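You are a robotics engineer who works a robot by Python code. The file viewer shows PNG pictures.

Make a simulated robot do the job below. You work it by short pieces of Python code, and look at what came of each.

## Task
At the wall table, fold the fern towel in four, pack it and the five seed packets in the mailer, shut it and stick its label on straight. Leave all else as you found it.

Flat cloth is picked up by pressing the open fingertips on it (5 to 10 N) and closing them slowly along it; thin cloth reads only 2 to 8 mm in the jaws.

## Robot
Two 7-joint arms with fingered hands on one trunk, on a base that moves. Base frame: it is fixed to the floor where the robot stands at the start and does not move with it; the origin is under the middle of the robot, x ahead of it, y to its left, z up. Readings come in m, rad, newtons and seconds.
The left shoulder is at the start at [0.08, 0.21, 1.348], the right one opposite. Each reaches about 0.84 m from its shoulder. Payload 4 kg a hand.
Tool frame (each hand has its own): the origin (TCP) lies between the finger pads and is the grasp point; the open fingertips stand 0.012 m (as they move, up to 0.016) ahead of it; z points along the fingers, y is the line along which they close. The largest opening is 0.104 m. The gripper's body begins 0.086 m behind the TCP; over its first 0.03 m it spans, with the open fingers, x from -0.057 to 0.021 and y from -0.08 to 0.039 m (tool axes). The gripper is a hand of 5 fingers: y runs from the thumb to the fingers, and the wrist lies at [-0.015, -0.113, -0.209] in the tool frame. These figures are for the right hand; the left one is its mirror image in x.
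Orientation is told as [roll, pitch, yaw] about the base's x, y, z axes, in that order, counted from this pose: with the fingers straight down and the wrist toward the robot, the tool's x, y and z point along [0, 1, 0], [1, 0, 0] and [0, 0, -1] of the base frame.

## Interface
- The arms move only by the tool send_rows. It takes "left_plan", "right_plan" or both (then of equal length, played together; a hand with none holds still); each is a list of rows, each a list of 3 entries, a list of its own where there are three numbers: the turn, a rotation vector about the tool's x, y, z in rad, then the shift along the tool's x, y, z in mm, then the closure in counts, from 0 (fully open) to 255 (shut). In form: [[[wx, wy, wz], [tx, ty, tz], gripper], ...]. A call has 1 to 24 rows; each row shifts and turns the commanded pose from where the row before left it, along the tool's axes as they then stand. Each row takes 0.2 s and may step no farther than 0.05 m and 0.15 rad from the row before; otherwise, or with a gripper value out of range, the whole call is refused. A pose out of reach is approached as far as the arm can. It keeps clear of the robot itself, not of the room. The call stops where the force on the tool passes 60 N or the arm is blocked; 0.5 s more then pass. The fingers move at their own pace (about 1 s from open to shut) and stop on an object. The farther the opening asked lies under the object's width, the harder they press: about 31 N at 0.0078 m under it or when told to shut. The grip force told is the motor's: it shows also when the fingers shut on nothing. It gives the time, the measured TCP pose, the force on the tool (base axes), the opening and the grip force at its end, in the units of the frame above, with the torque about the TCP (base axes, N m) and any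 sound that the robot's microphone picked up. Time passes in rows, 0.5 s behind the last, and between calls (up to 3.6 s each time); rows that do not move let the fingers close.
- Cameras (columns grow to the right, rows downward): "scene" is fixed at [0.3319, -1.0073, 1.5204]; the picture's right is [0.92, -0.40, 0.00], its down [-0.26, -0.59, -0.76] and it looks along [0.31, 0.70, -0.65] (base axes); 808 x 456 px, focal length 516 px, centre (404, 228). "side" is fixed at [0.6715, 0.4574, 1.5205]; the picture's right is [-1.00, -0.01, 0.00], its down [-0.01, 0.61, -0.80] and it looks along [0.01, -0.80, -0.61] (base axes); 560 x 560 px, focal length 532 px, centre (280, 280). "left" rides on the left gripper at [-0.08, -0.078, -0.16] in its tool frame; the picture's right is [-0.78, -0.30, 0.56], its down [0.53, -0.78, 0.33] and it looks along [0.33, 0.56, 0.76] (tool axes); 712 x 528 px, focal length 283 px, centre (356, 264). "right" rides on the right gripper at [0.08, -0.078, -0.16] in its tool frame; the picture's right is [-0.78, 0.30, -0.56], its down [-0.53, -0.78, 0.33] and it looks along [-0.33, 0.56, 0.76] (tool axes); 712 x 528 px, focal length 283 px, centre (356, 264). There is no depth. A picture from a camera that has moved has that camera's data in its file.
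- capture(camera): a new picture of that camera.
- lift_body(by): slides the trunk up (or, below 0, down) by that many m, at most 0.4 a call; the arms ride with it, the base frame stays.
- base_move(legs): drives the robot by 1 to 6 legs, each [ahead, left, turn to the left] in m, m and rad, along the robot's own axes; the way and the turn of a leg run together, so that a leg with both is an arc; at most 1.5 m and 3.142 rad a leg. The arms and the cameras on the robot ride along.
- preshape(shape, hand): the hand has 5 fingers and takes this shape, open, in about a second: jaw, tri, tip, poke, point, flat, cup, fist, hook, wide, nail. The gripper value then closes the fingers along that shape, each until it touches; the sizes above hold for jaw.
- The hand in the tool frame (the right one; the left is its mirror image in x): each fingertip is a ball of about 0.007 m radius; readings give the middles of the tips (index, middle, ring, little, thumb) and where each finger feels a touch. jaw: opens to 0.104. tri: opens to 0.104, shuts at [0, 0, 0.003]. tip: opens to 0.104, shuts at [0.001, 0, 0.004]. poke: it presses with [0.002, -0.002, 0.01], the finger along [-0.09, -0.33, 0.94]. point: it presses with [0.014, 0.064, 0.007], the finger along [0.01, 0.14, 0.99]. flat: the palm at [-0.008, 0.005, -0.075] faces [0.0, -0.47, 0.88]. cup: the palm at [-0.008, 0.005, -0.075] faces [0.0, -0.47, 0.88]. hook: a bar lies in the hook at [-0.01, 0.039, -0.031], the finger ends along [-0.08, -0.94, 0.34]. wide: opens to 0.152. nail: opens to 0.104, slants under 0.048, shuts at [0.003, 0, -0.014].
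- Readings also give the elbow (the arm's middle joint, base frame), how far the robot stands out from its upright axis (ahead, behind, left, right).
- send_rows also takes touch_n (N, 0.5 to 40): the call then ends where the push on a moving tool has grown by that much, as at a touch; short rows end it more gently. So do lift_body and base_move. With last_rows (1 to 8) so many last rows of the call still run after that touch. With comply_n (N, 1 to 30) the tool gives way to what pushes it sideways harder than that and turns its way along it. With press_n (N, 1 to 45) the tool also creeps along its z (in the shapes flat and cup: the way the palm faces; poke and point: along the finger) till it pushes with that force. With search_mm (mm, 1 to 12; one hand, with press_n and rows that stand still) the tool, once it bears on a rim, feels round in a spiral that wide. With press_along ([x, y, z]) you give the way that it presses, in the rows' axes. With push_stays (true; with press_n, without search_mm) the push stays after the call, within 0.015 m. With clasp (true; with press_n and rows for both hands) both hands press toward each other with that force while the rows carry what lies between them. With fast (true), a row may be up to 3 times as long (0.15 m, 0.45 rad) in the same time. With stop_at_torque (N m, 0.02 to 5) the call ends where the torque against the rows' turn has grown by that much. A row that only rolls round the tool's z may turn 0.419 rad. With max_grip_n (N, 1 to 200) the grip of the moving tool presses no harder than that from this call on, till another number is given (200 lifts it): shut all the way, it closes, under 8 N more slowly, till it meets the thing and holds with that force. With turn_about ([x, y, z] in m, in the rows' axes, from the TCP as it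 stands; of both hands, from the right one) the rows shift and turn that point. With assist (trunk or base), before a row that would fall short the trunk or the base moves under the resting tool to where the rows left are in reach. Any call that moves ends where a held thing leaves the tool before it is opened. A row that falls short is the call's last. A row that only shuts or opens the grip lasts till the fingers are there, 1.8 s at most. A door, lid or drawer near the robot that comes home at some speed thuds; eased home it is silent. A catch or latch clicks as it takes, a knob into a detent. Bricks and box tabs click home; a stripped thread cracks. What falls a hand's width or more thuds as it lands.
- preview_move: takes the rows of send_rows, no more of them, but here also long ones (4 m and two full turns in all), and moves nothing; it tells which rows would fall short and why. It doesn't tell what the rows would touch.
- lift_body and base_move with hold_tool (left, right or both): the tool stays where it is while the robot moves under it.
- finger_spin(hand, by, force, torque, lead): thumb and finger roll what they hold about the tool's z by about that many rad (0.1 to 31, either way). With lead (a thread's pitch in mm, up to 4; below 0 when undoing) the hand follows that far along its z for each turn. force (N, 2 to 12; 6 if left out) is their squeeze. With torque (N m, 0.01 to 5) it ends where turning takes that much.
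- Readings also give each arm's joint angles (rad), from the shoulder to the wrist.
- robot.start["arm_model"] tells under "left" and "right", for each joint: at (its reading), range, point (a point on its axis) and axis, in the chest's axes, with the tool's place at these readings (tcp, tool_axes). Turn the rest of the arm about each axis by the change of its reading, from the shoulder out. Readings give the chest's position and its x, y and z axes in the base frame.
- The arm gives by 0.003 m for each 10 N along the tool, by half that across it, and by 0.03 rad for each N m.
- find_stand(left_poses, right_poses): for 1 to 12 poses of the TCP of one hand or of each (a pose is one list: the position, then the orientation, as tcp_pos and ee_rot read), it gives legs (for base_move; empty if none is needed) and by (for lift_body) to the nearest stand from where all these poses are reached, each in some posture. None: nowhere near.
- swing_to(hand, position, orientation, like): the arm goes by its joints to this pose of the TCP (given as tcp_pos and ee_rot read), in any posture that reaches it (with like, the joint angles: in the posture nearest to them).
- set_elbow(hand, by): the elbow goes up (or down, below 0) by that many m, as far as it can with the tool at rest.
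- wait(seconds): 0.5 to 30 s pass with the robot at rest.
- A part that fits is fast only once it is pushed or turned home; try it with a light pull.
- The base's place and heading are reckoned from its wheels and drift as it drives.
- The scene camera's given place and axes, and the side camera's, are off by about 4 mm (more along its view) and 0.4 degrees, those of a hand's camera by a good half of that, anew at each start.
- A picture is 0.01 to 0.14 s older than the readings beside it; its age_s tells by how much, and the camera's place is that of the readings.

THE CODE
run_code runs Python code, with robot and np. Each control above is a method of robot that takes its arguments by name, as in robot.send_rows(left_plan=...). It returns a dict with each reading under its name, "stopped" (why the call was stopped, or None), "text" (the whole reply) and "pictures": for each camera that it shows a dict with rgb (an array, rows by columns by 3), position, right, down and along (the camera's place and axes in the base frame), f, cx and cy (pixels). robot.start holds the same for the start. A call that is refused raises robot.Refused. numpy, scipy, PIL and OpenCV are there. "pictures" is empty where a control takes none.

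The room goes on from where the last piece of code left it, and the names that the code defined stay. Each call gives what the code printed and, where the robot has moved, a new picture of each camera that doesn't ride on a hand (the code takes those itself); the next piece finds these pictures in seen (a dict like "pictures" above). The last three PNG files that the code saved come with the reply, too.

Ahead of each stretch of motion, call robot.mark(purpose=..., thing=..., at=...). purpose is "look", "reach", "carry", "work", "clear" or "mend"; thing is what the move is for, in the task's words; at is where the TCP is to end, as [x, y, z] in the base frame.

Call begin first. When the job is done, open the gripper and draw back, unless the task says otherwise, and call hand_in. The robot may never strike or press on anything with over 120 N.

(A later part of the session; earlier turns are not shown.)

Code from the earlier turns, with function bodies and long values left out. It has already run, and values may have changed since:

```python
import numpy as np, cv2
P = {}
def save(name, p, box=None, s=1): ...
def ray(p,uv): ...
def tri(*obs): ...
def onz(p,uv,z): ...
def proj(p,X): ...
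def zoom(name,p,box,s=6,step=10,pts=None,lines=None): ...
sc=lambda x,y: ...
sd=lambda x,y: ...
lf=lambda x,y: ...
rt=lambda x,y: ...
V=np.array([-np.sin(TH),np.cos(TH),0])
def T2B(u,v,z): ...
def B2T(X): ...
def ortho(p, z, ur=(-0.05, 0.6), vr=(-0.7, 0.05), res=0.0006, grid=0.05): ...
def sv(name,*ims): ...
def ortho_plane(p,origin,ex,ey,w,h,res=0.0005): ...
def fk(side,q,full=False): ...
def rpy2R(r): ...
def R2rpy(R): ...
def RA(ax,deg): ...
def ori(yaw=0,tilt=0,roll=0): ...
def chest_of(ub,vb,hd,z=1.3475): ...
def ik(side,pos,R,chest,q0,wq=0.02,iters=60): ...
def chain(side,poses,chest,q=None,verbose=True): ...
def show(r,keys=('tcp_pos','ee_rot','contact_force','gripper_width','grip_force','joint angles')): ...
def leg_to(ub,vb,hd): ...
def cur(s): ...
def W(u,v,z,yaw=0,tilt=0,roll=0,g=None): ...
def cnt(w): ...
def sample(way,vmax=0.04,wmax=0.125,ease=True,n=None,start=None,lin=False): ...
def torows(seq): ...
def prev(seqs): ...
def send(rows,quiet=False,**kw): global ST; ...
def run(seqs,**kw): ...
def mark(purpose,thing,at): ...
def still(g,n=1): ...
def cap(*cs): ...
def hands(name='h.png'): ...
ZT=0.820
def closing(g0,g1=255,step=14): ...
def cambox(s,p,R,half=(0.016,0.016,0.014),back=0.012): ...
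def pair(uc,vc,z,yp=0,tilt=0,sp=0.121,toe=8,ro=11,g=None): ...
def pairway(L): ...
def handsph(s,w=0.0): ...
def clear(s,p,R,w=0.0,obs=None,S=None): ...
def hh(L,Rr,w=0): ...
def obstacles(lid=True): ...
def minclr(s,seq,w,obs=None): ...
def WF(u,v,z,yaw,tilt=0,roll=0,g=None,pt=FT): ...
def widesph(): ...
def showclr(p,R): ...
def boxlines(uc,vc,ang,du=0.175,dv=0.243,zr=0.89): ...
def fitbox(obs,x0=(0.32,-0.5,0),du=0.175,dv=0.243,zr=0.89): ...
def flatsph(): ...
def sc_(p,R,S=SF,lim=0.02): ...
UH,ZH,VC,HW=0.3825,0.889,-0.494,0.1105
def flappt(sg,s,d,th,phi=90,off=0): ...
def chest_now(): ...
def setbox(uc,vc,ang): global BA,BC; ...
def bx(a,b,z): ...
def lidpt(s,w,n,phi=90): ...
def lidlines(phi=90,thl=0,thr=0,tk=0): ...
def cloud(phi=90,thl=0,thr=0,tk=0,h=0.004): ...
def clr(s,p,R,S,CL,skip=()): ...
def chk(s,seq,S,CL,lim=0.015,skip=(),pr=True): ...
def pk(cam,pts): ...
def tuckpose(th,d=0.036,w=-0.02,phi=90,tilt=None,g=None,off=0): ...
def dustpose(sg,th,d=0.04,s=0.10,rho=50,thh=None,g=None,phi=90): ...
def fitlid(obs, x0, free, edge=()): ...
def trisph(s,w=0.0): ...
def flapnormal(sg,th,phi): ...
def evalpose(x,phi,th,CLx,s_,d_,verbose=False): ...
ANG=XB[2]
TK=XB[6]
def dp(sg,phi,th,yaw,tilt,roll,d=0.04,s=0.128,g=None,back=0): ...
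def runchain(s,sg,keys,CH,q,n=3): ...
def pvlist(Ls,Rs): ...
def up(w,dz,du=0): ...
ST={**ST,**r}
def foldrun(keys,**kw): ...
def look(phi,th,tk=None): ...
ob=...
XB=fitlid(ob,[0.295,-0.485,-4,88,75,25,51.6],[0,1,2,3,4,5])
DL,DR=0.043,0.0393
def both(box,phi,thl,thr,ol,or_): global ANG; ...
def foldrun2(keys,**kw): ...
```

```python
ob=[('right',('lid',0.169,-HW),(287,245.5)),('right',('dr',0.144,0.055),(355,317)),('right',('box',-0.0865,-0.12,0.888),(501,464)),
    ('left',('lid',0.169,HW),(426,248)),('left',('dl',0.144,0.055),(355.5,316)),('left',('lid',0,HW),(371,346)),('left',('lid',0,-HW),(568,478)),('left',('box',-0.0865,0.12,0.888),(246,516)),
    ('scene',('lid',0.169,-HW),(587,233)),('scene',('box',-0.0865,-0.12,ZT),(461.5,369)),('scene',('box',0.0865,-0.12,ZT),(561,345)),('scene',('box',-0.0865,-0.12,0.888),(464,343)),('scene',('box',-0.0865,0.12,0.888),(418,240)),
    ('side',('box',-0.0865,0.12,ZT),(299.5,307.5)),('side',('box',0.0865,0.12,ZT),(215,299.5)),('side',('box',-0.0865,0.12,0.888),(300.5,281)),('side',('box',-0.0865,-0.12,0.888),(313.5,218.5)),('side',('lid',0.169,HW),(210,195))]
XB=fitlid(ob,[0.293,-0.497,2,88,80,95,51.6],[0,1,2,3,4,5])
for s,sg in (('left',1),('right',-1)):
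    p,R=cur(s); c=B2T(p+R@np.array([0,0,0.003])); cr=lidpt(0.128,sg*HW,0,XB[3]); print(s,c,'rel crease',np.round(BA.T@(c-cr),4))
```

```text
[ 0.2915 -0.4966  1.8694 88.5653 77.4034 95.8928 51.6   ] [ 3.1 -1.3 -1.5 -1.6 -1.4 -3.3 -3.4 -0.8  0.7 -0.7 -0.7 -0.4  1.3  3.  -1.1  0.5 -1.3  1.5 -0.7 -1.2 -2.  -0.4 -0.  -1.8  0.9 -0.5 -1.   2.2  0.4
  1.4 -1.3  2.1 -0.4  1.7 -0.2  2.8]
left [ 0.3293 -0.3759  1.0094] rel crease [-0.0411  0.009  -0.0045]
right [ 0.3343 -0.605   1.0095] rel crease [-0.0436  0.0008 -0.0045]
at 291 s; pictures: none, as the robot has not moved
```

```python
DL=DR=0.0432; SP_=0.124
def both(box,phi,thl,thr,ol,or_):
    global ANG
    setbox(*box); ANG=box[2]
    return dp(1,phi,thl,*ol,d=DL,s=SP_,g=255),dp(-1,phi,thr,*or_,d=DR,s=SP_,g=255)
K2=[((0.293,-0.496,1),83,91,97,(62,-2,-47),(66,-2,-47)),
    ((0.294,-0.495,0),75,103,103,(72,-6,-52),(72,-6,-52)),
    ((0.295,-0.495,0),65,104,104,(73,-6,-57),(73,-6,-57)),
    ((0.297,-0.495,0),56,103,103,(72,-4,-62),(72,-4,-62)),
    ((0.299,-0.495,0),48,100,100,(69,0,-66),(69,0,-66)),
    ((0.300,-0.495,0),41,96,96,(64,5,-68),(64,5,-68))]
ws=[both(*k) for k in K2]
for k,w in zip(K2,ws):
    both(*k); print(k[1],'hh',hh(w[0][:2],w[1][:2],0.003),end=' '); evalpose(k[4],k[1],k[2],cloud(k[1],k[2],k[3],TK),SP_,DL,True)
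print(pvlist([w[0] for w in ws],[w[1] for w in ws])[0])
CH=chest_now()
for i,s in enumerate(('left','right')):
    q=np.array(ST[s+'_joint angles'])
    for w in ws:
        q,e,m,pts=ik(s,w[i][0],w[i][1],CH,q,iters=25); print(s,'e%.3f m%.2f'%(e,m),np.round(q,2),np.round(B2T(pts[3]),2),np.round(B2T(pts[5]),2))
```

```text
83 hh 0.055 {'lid': np.float64(0.027), 'dl': np.float64(0.013)} mis 29.0
75 hh 0.01 {'lid': np.float64(0.026), 'dl': np.float64(0.011), 'tuck': np.float64(0.03), 'mid': np.float64(0.008)} mis 30.6
65 hh 0.004 {'lid': np.float64(0.026), 'dl': np.float64(0.011), 'tuck': np.float64(0.023), 'mid': np.float64(0.005)} mis 29.6
56 hh 0.009 {'lid': np.float64(0.026), 'dl': np.float64(0.011), 'tuck': np.float64(0.019), 'mid': np.float64(0.007)} mis 28.9
48 hh 0.028 {'lid': np.float64(0.026), 'dl': np.float64(0.01), 'tuck': np.float64(0.016), 'mid': np.float64(0.017)} mis 29.2
41 hh 0.067 {'lid': np.float64(0.026), 'dl': np.float64(0.01), 'tuck': np.float64(0.013), 'front': np.float64(0.025), 'sides': np.float64(0.025)} mis 31.4
every row is in reach
left e0.000 m0.39 [-0.68  0.13  0.06  2.16 -0.79 -1.61  1.78] [-0.04 -0.27  0.93] [ 0.12 -0.41  1.14]
left e0.000 m0.33 [-0.79  0.11  0.04  2.11 -0.92 -1.68  2.08] [-0.05 -0.27  0.93] [ 0.11 -0.44  1.12]
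left e0.000 m0.38 [-0.81 -0.02 -0.03  2.11 -1.   -1.63  2.29] [-0.07 -0.24  0.93] [ 0.08 -0.44  1.09]
left e0.000 m0.47 [-0.78 -0.14 -0.12  2.07 -1.11 -1.54  2.47] [-0.09 -0.21  0.93] [ 0.06 -0.44  1.06]
left e0.000 m0.39 [-0.72 -0.27 -0.2   2.03 -1.24 -1.4   2.61] [-0.12 -0.18  0.94] [ 0.04 -0.43  1.02]
left e0.000 m0.31 [-0.67 -0.39 -0.22  1.99 -1.37 -1.22  2.69] [-0.14 -0.16  0.96] [ 0.03 -0.41  0.99]
right e0.000 m0.43 [-0.68  0.16  0.16  2.13 -0.64 -1.49  1.64] [-0.07 -0.66  0.93] [ 0.13 -0.57  1.14]
right e0.000 m0.43 [-0.76  0.08  0.13  2.14 -0.75 -1.51  1.93] [-0.09 -0.67  0.93] [ 0.11 -0.55  1.12]
right e0.000 m0.42 [-0.78 -0.07  0.06  2.15 -0.84 -1.42  2.14] [-0.12 -0.7   0.93] [ 0.08 -0.55  1.1 ]
right e0.000 m0.44 [-0.75 -0.21 -0.02  2.13 -0.97 -1.28  2.34] [-0.15 -0.73  0.94] [ 0.06 -0.55  1.06]
right e0.000 m0.49 [-0.69 -0.34 -0.08  2.08 -1.12 -1.1   2.5 ] [-0.19 -0.75  0.95] [ 0.04 -0.56  1.02]
right e0.000 m0.39 [-0.63 -0.45 -0.08  2.03 -1.27 -0.89  2.62] [-0.22 -0.75  0.97] [ 0.03 -0.58  0.99]
at 291 s; pictures: scene, side
```

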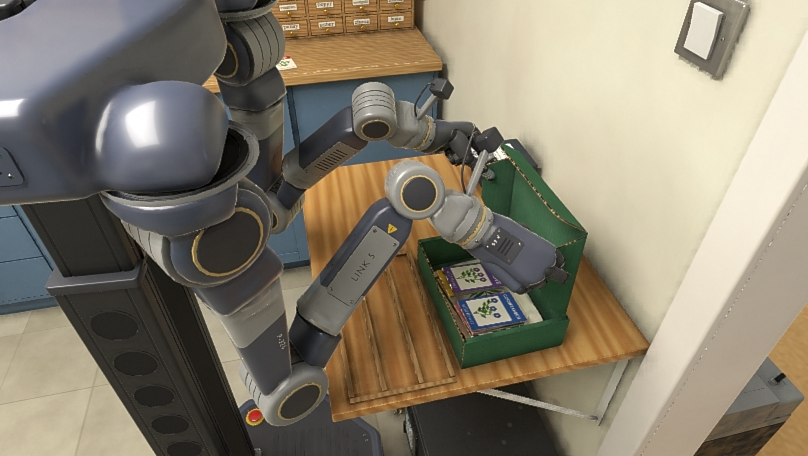

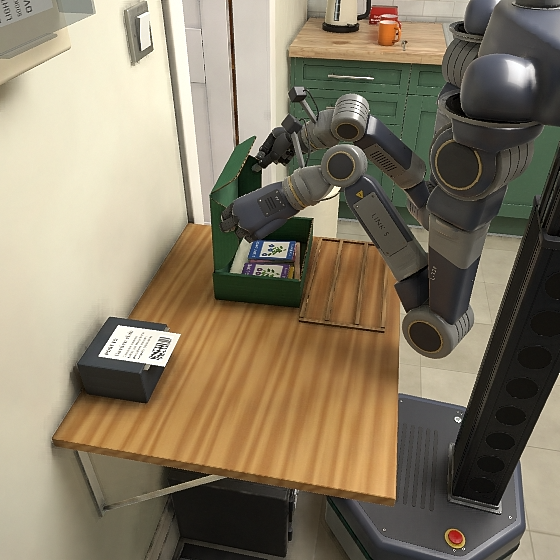

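```python
K2=[((0.293,-0.496,1),83,91,97,(61,-2,-47),(65,-2,-47)),
    ((0.294,-0.495,0),75,101,101,(68,-5,-53),(68,-5,-53)),
    ((0.295,-0.495,0),67,102,102,(69,-5,-58),(68.5,-5,-58))]
def foldrun2(keys,**kw):
    ws=[both(*k) for k in keys]
    sq=sample({'left':[w[0] for w in ws],'right':[w[1] for w in ws]},vmax=kw.pop('vmax',0.010),wmax=kw.pop('wmax',0.08))
    t=prev(sq); h_=min(hh(a[:2],b[:2],0.003) for a,b in zip(sq['left'],sq['right'])); print('hh',h_)
    assert t.startswith('every row') and h_>0.02
    r=run(sq,**kw); print(r.get('left_touch'),r.get('right_touch'),r['left_torque'],r['right_torque'],np.round(B2T(r['left_elbow']),2),np.round(B2T(r['right_elbow']),2)); return r
r=foldrun2(K2)
look(67,102)
```

```text
preview 8 rows: every row is in reach
hh 0.035
t 293.6 stopped None
left T [ 0.2892 -0.3906  0.9887] rot [-1.017, 0.085, 1.03] F [1.1, 12.1, 2.7] w 0.0 g 19.7 q [-0.756, -0.072, -0.054, 2.152, -0.986, -1.539, 2.253]
right T [ 0.2896 -0.6009  0.9871] rot [1.019, 0.083, -1.384] F [-3.8, -12.1, 4.1] w 0.0001 g 19.8 q [-0.737, -0.126, 0.072, 2.185, -0.799, -1.309, 2.093]
[[-0.0094, 0.0056, 0.0056], [0.0027, 0.0051, 0.0103], None, None, [0.0015, -0.0047, -0.0049]] [[0.0089, 0.0069, 0.0067], [-0.0063, 0.0035, 0.0114], None, None, [-0.0009, -0.0055, -0.0047]] [0.11, -0.2, 0.56] [-0.03, 0.01, -0.58] [-0.08 -0.23  0.93] [-0.14 -0.71  0.94]
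at 294 s; pictures: scene, side, h.png, b.png
```

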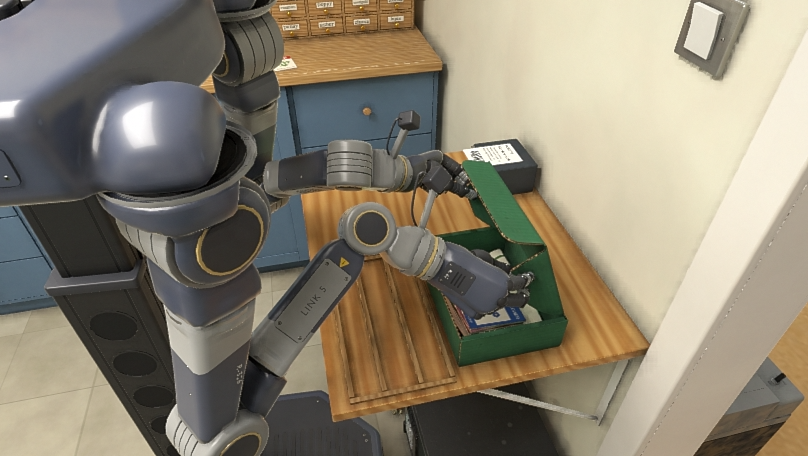

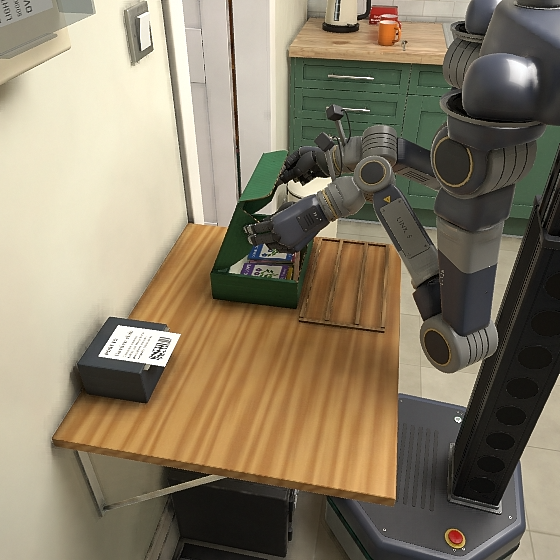

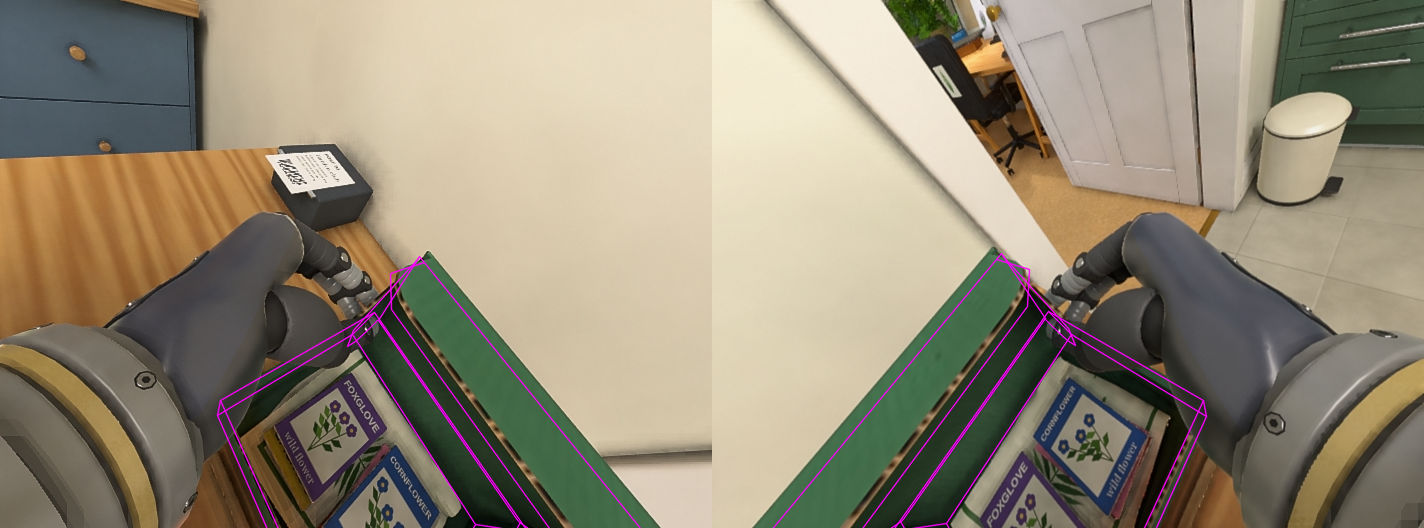

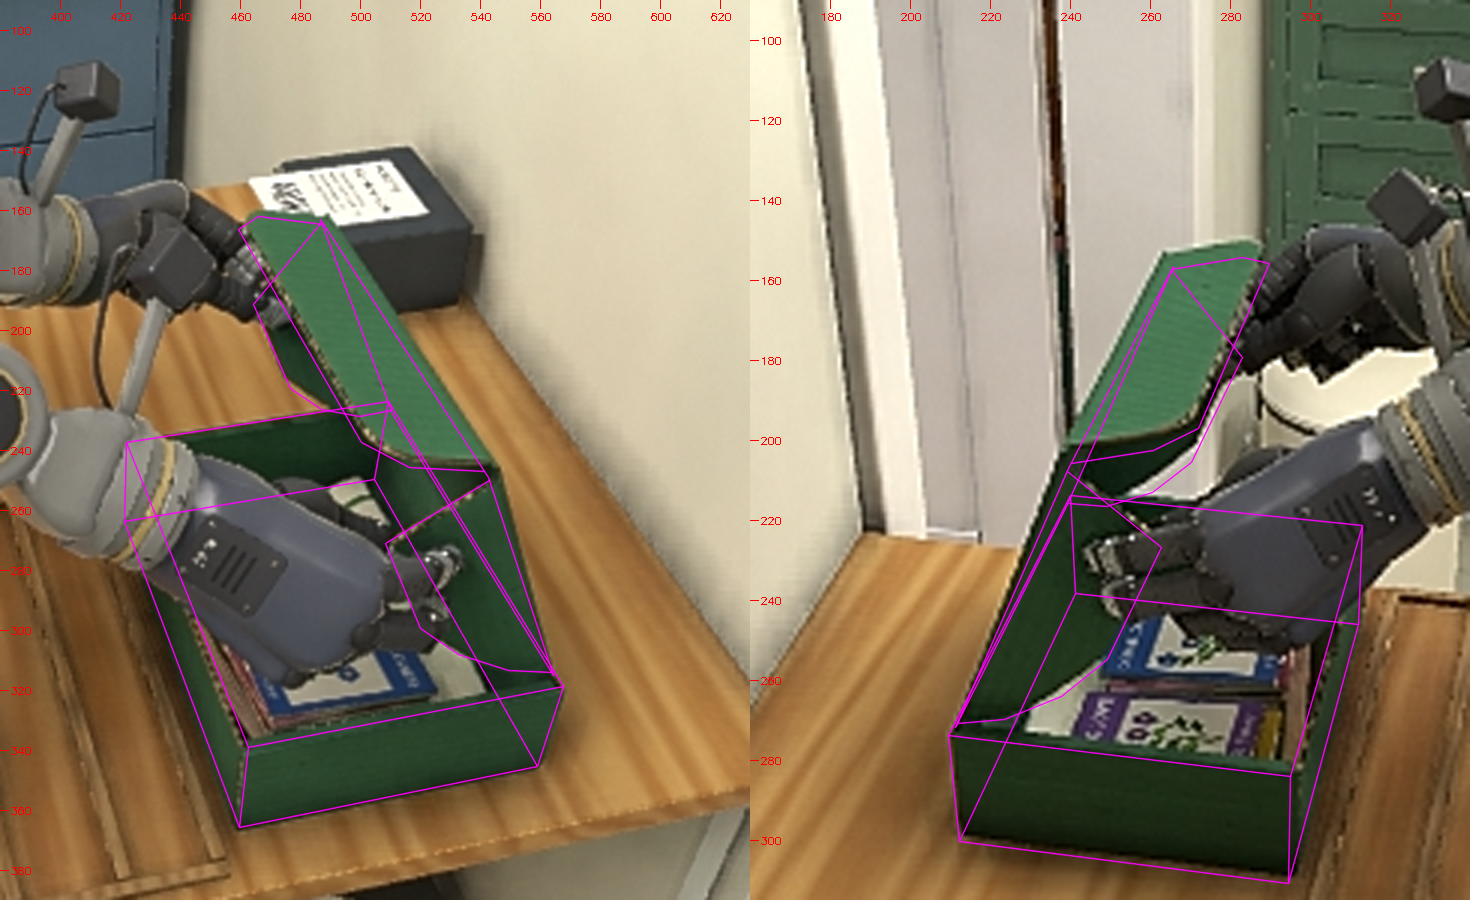

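```python
sv('a.png',zoom(None,P['side'],(200,190,300,300),8,step=10),zoom(None,P['scene'],(480,230,580,340),8,step=10))
sv('b.png',zoom(None,P['left'],(320,240,450,380),6,step=20),zoom(None,P['right'],(262,240,392,380),6,step=20))
```

```text
at 294 s; pictures: a.png, b.png
```

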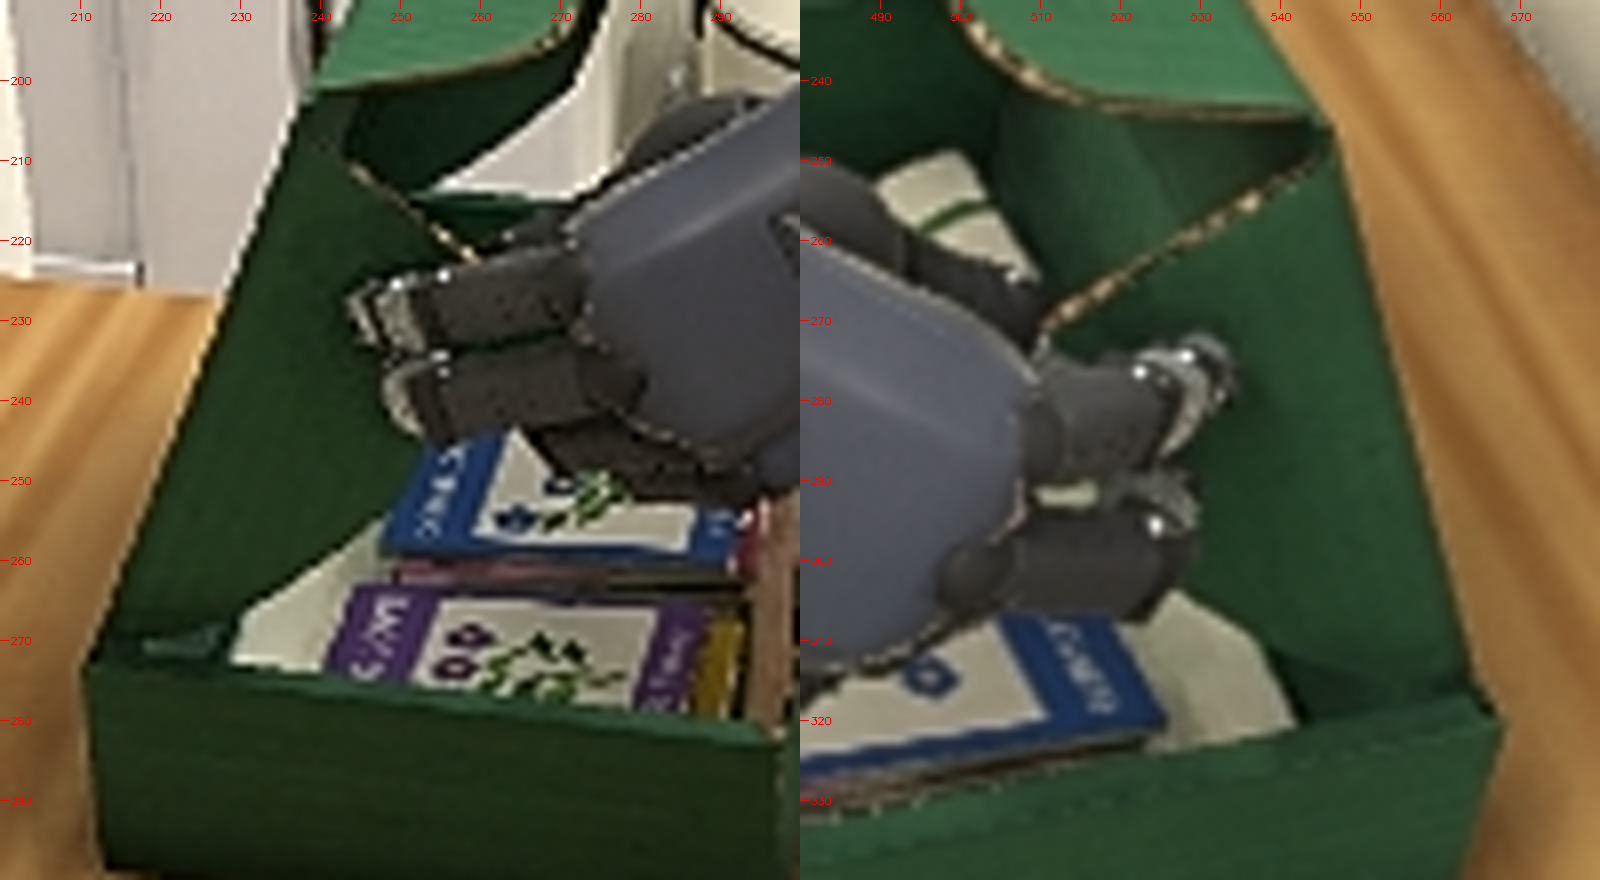

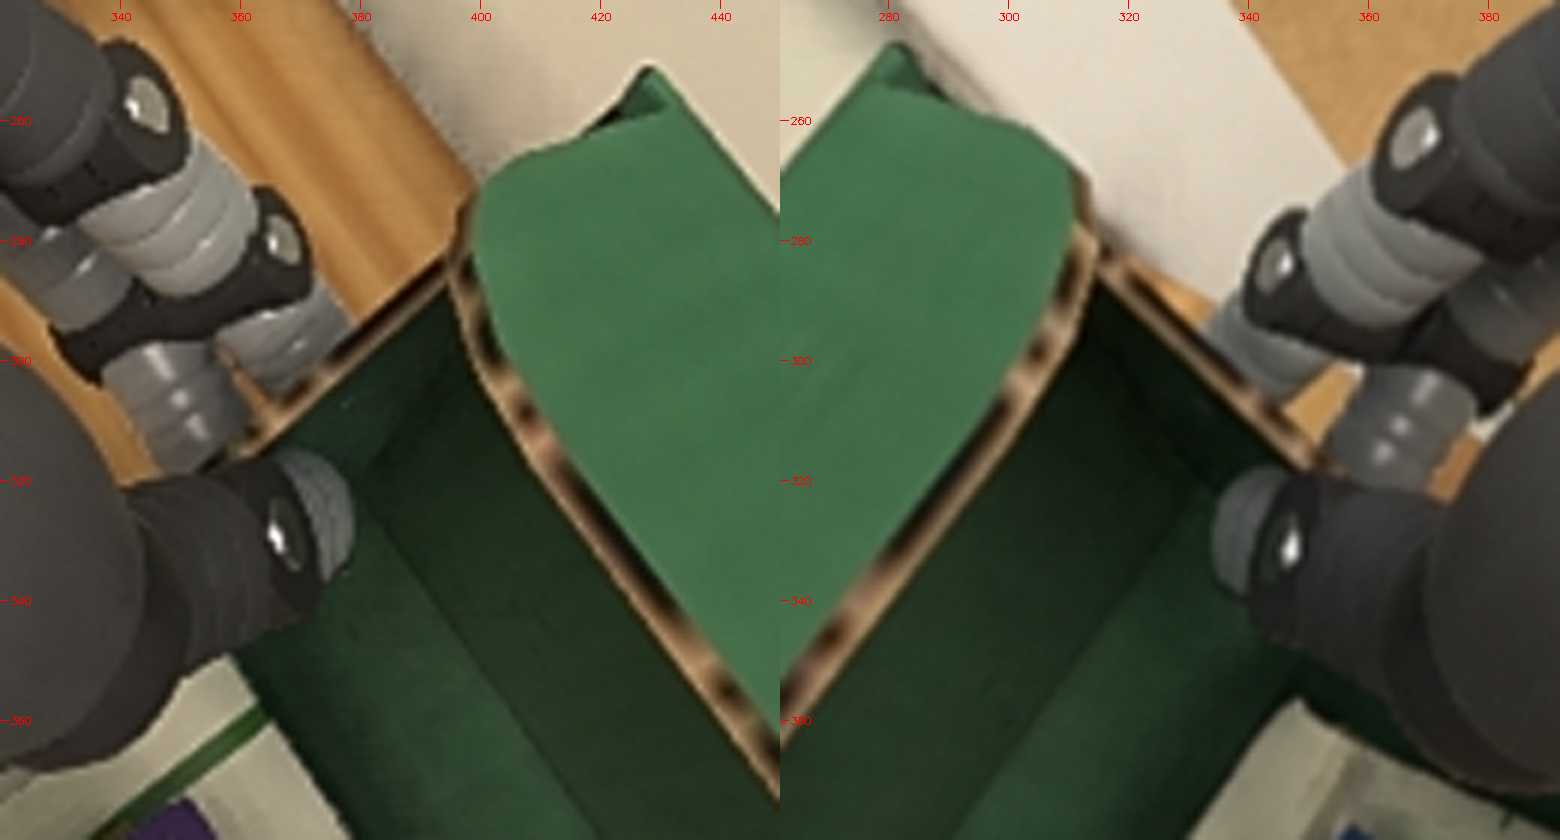

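```python
K3=[((0.297,-0.4955,0),57,103,103,(69.5,-4,-62),(69,-4,-62)),
    ((0.299,-0.4955,0),49,101,101,(68.5,0,-66),(68,0,-66)),
    ((0.301,-0.4955,0),41,97,97,(66,5,-68),(66,5,-68))]
r=foldrun2(K3,vmax=0.008,wmax=0.06)
look(42,96)
```

```text
preview 10 rows: every row is in reach
hh 0.029
t 296.3 stopped None
left T [ 0.2622 -0.3914  0.935 ] rot [-1.189, -0.083, 0.969] F [1.7, 9.3, 3.9] w 0.0002 g 20.5 q [-0.84, -0.34, -0.117, 1.963, -1.339, -1.337, 2.717]
right T [ 0.2628 -0.598   0.9347] rot [1.186, -0.082, -1.328] F [-3.0, -7.9, 0.2] w 0.0001 g 20.7 q [-0.827, -0.422, 0.017, 2.012, -1.257, -1.028, 2.66]
[[-0.0109, 0.0079, 0.0075], [0.0052, 0.0032, 0.0111], None, None, [-0.0002, -0.005, -0.0047]] [[0.0103, 0.0071, 0.0069], [-0.0042, 0.0022, 0.0111], None, None, [0.0002, -0.0052, 0.0012]] [-0.03, -0.12, 0.46] [0.15, 0.01, -0.32] [-0.12 -0.16  0.95] [-0.19 -0.77  0.96]
at 298 s; pictures: scene, side, h.png, b.png
```

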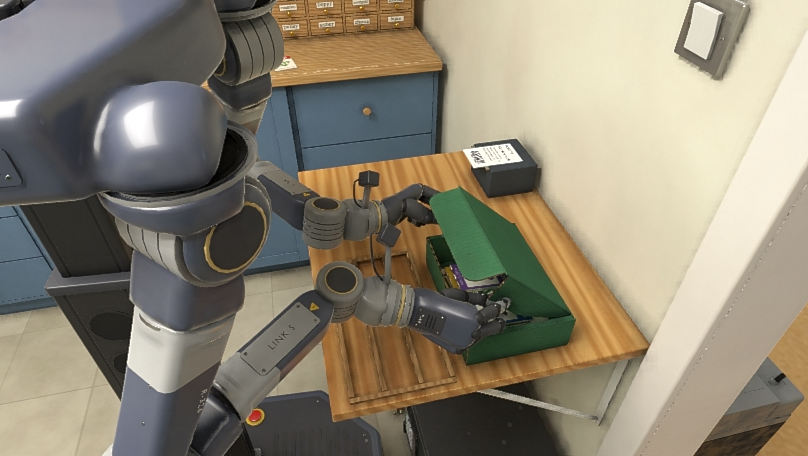

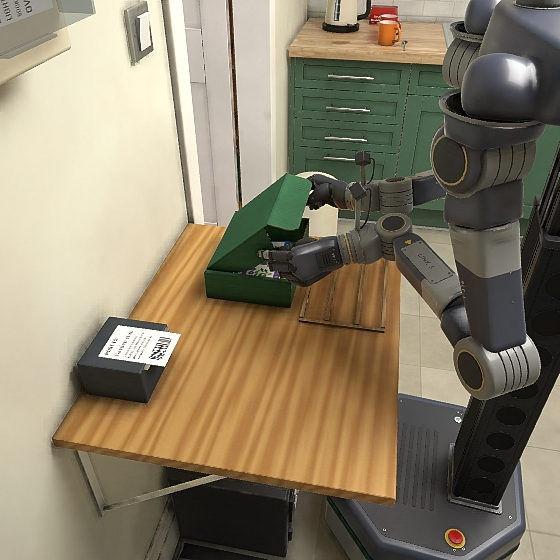

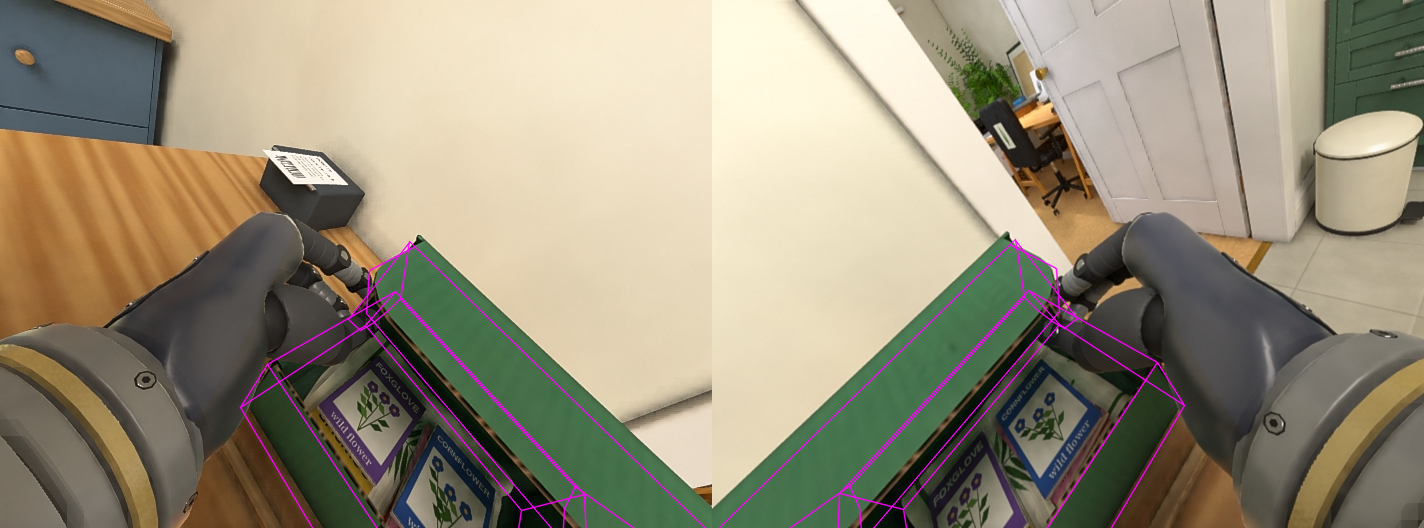

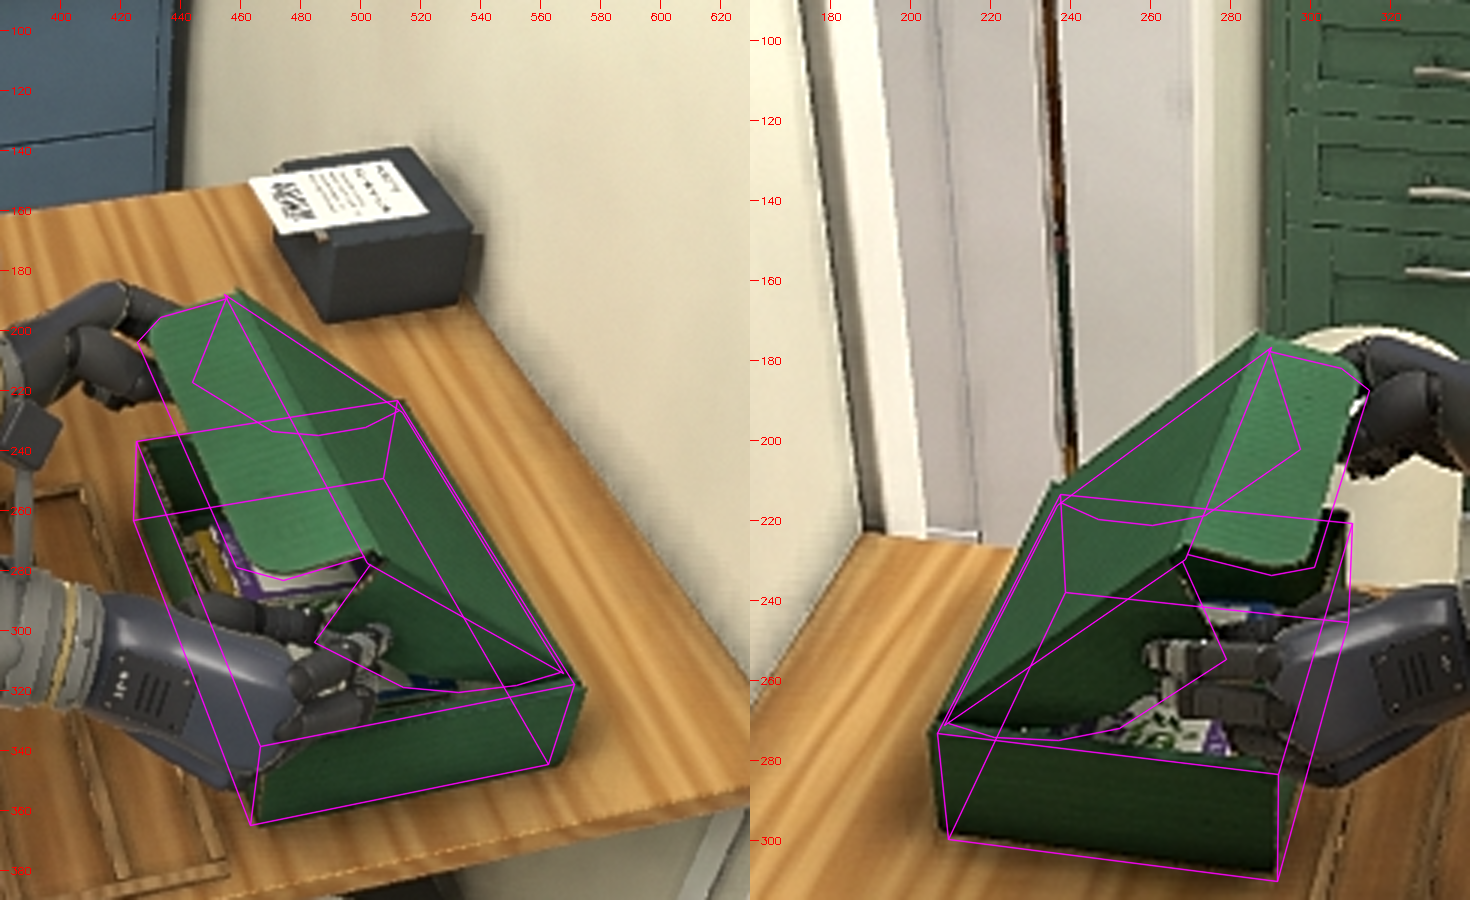

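```python
sv('a.png',zoom(None,P['side'],(200,215,300,315),8,step=10),zoom(None,P['scene'],(480,265,580,365),8,step=10))
sv('b.png',zoom(None,P['left'],(400,400,640,528),4,step=20),zoom(None,P['right'],(72,400,312,528),4,step=20))
```

```text
at 298 s; pictures: a.png, b.png
```

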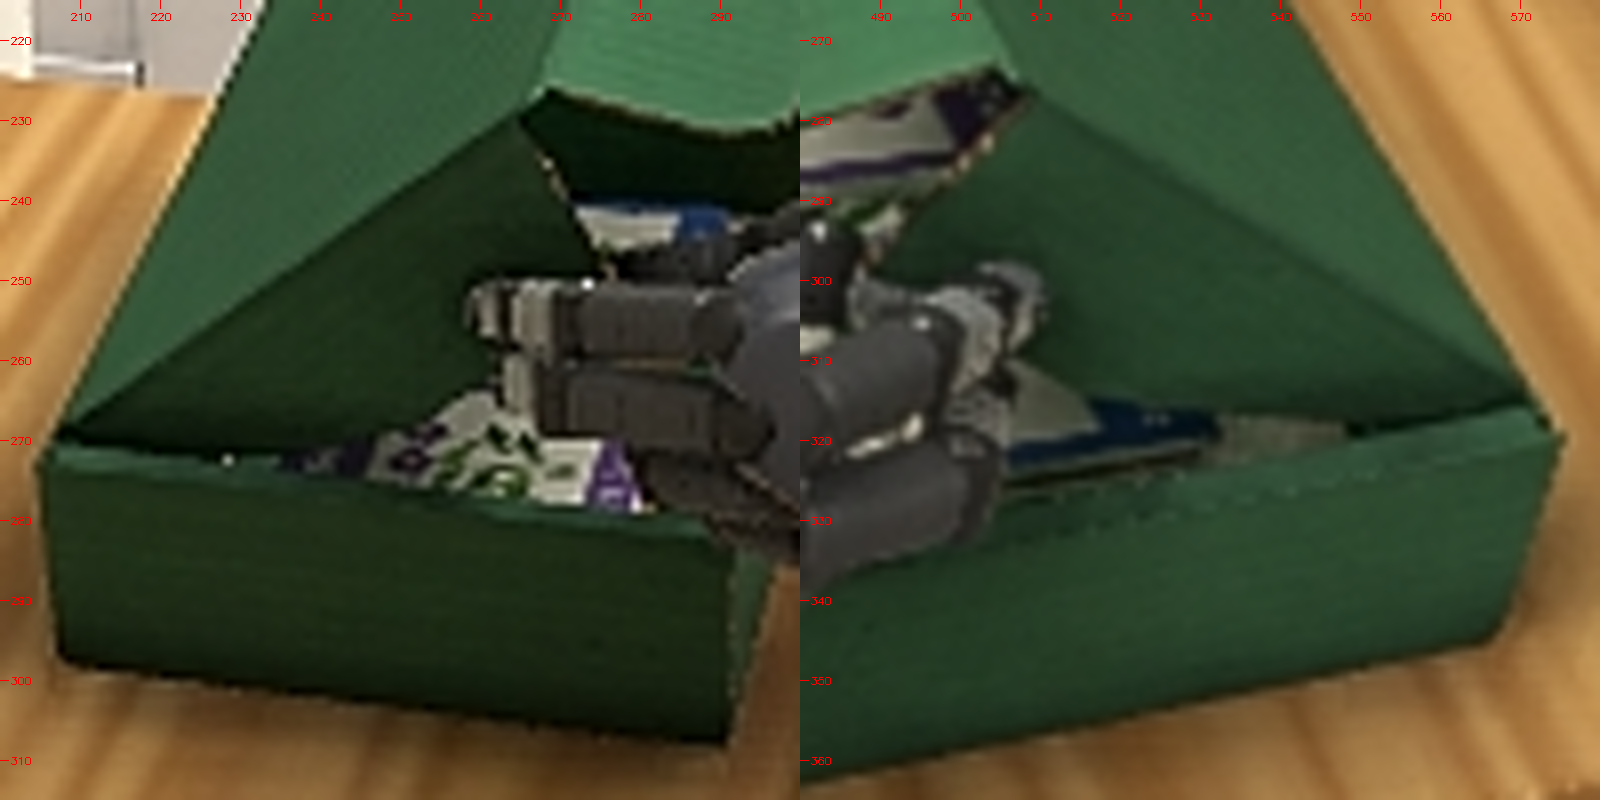

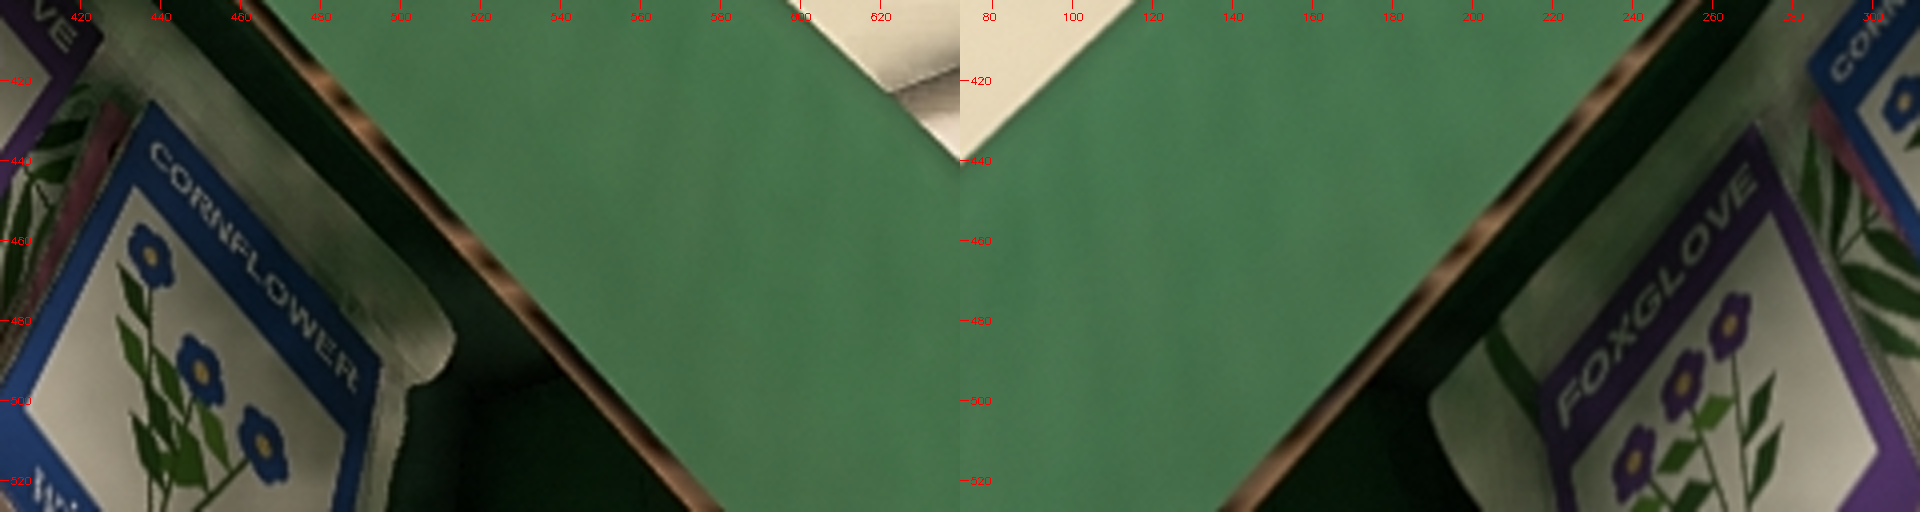

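```python
ob=[('right',('lid',0.169,-HW),(295,235)),('left',('lid',0.169,HW),(418,238)),
    ('scene',('lid',0.169,-HW),(507,275)),('scene',('lid',0.169,HW),(459,187)),('scene',('box',-0.0865,-0.12,ZT),(463,365.5)),('scene',('box',0.0865,-0.12,ZT),(566.5,345)),('scene',('box',0.0865,-0.12,0.888),(575,319.5)),('scene',('box',-0.0865,0.12,0.888),(426,237.5)),
    ('side',('box',-0.0865,0.12,ZT),(291,308.3)),('side',('box',0.0865,0.12,ZT),(207.3,297.5)),('side',('box',0.0865,0.12,0.888),(204.5,272.5)),('side',('lid',0.169,HW),(268,226.5)),('side',('lid',0.169,-HW),(287,174))]
XB=fitlid(ob,[0.303,-0.497,1,44,97,97,51.6],[0,1,2,3])
for s,sg in (('left',1),('right',-1)):
    p,R=cur(s); c=B2T(p+R@np.array([0,0,0.003])); cr=lidpt(0,sg*HW,0,XB[3]); q=BA.T@(c-cr); a_=np.radians(XB[3]); print(s,c,'s,n,w',np.round([-q[0]*np.cos(a_)+q[2]*np.sin(a_),-q[0]*np.sin(a_)-q[2]*np.cos(a_),q[1]],4))
bxp=tuple(XB[:3])
for phi,th,o in [(37,96,(65,10,-69)),(34,95,(63,14,-70)),(34,92,(60,14,-68)),(32,92,(60,18,-68)),(32,92,(58,12,-70))]:
    k=(bxp,phi,th,th,o,o); w=both(*k); print(phi,th,o,'hh',hh(w[0][:2],w[1][:2],0.003),end=' '); evalpose(o,phi,th,cloud(phi,th,th,TK),SP_,DL,True); print('   ',pvlist([w[0]],[w[1]])[0])
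```

```text
[ 0.3046 -0.4963  0.0443 43.2275 97.     97.     51.6   ] [ 1.6 -2.  -0.2 -0.9 -0.1  1.  -0.7 -0.5  2.6 -0.4 -1.6 -0.3 -1.5 -1.5  1.3 -0.4 -1.   1.4  0.6  1.7  0.6  0.4 -2.3  1.5  0.5  1.2]
left [ 0.2647 -0.3925  0.9339] s,n,w [ 0.1244  0.0512 -0.0066]
right [ 0.2653 -0.5969  0.9336] s,n,w [0.1239 0.0512 0.0099]
37 96 (65, 10, -69) hh 0.053 {'lid': np.float64(0.026), 'dl': np.float64(0.01), 'tuck': np.float64(0.012), 'front': np.float64(0.018), 'sides': np.float64(0.018), 'mid': np.float64(0.029)} mis 32.1
    every row is in reach
34 95 (63, 14, -70) hh 0.068 {'lid': np.float64(0.024), 'dl': np.float64(0.01), 'tuck': np.float64(0.012), 'front': np.float64(0.016), 'sides': np.float64(0.015)} mis 34.7
    every row is in reach
34 92 (60, 14, -68) hh 0.093 {'lid': np.float64(0.025), 'dl': np.float64(0.009), 'tuck': np.float64(0.01), 'front': np.float64(0.02), 'sides': np.float64(0.015)} mis 34.6
    every row is in reach
32 92 (60, 18, -68) hh 0.089 {'lid': np.float64(0.023), 'dl': np.float64(0.009), 'tuck': np.float64(0.01), 'front': np.float64(0.017), 'sides': np.float64(0.011)} mis 36.4
    every row is in reach
32 92 (58, 12, -70) hh 0.116 {'lid': np.float64(0.025), 'dl': np.float64(0.009), 'tuck': np.float64(0.009), 'front': np.float64(0.016), 'sides': np.float64(0.01)} mis 35.6
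    every row is in reach
at 298 s; pictures: scene, side
```

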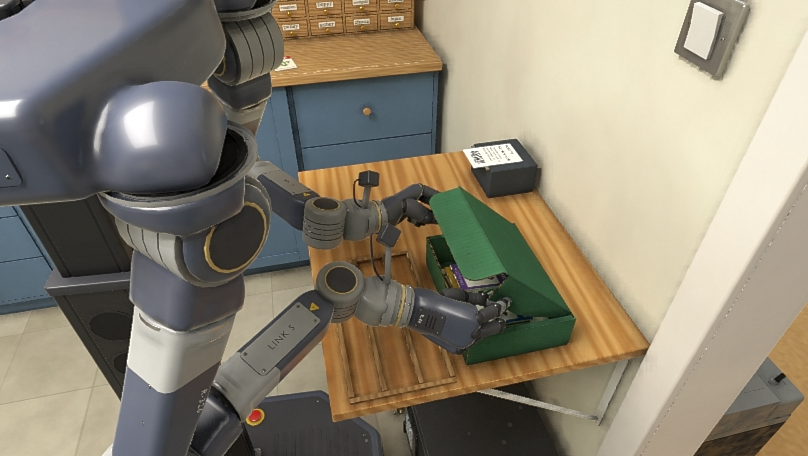

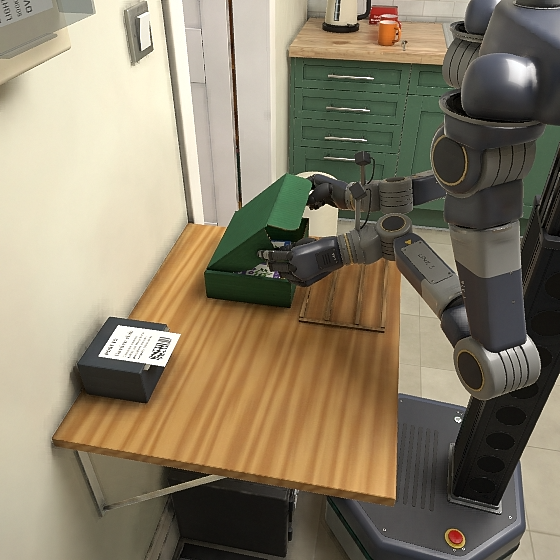

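```python
DL=DR=0.0515; SP_=0.124; bxp=(0.3046,-0.4955,0.0)
K4=[(bxp,39,98,99,(66,8,-69),(66,8,-69)),(bxp,35.5,92,92,(64,13,-70),(64,13,-70))]
ws=[both(*k) for k in K4]
evalpose(K4[-1][4],35.5,92,cloud(35.5,92,92,TK),SP_,DL,True)
CLx=cloud(36,90,90,TK)
def straddle(phi,th,sf=0.128,dt=0.036,w=-0.03,yaw=0,nf=-0.0085,off=0.0085):
    a=np.radians(th); f=lidpt(sf,w,nf,phi); t_=lidpt(0.169+dt*np.cos(a)+off*np.sin(a),w,dt*np.sin(a)-off*np.cos(a),phi)
    dv=BA.T@(f-t_); hx=dv[0]/np.cos(np.radians(yaw)); L=np.hypot(hx,dv[2]); tilt=np.degrees(np.arctan2(dv[2],hx))
    R=ori(ANG+yaw,tilt,0); p=T2B(*f)-R@np.array([0,L/2,0.004]); return (p,R,cnt(L-0.0155)),tilt,L
pR,RR,_=ws[-1][1]; g2=cnt(0.022)
s0,tl,L_=straddle(36,TK,w=-0.035,yaw=25,nf=-0.010,off=0.014); print(tl,L_,B2T(s0[0]))
o1=(pR-RR@np.array([0,0,0.012])-0.001*V,RR,g2)
a=B2T(pR); print(a)
wr=[o1,W(a[0]-0.055,a[1]-0.03,a[2]+0.006,-56,12,66,g2),W(0.185,-0.655,0.975,-30,10,42,cnt(0.04)),W(0.20,-0.60,1.025,5,0,12,s0[2]),up(s0,0.022),s0]
sq=sample({'right':wr},start={'right':(pR,RR)},vmax=0.035,wmax=0.135)
Lp=ws[-1][0][:2]
for x in sq['right']:
    c=clr('right',x[0],x[1],trisph('right',0.104*(1-x[2]/255)),CLx); print(np.round(B2T(x[0]),3),x[2],{k:v for k,v in c.items() if v[0]<0.015},hh(Lp,x[:2],0.03))
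print(pvlist([w[0] for w in ws]+[ws[-1][0]]*len(wr),[w[1] for w in ws]+wr)[0])
```

```text
{'dl': np.float64(0.014), 'tuck': np.float64(0.021), 'front': np.float64(0.014), 'sides': np.float64(0.011)} mis 30.7
-13.029449689713019 0.08775897614438036 [ 0.255  -0.5482  0.9831]
[ 0.2571 -0.6052  0.9171]
[ 0.257 -0.605  0.917] 255 {'dr': (-0.006, 0), 'front': (0.014, 11), 'sides': (0.011, 5)} 0.065
[ 0.254 -0.607  0.919] 231 {'dr': (-0.001, 0), 'sides': (0.014, 5)} 0.067
[ 0.239 -0.614  0.922] 201 {'dr': (0.008, 20)} 0.077
[ 0.21  -0.63   0.922] 201 {} 0.116
[ 0.199 -0.639  0.925] 196 {} 0.143
[ 0.193 -0.645  0.933] 188 {} 0.166
[ 0.189 -0.649  0.945] 179 {} 0.18
[ 0.187 -0.653  0.958] 171 {} 0.189
[ 0.185 -0.655  0.969] 162 {} 0.197
[ 0.185 -0.655  0.979] 153 {} 0.2
[ 0.186 -0.652  0.988] 142 {} 0.199
[ 0.187 -0.646  0.997] 131 {} 0.194
[ 0.189 -0.638  1.006] 120 {} 0.188
[ 0.191 -0.628  1.014] 109 {} 0.181
[ 0.194 -0.618  1.02 ] 98 {} 0.175
[ 0.197 -0.608  1.024] 87 {} 0.168
[ 0.201 -0.598  1.025] 78 {} 0.163
[ 0.212 -0.585  1.024] 78 {} 0.159
[ 0.228 -0.57   1.021] 78 {} 0.157
[ 0.245 -0.556  1.015] 78 {} 0.149
[ 0.254 -0.549  1.008] 78 {} 0.14
[ 0.255 -0.548  0.995] 78 {'lid': (0.009, 0)} 0.133
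[ 0.255 -0.548  0.983] 78 {'lid': (-0.0, 0), 'tuck': (0.007, 20)} 0.128
right hand would fall short: row 6, 7, 8 (row 6: joint 1 at its end (1 is at the shoulder); short by 0.019 m and 0.175 rad; another posture of the arm reaches the last pose; with assist the robot looks for a place from which the rows are in reach)
at 298 s; pictures: scene, side
```

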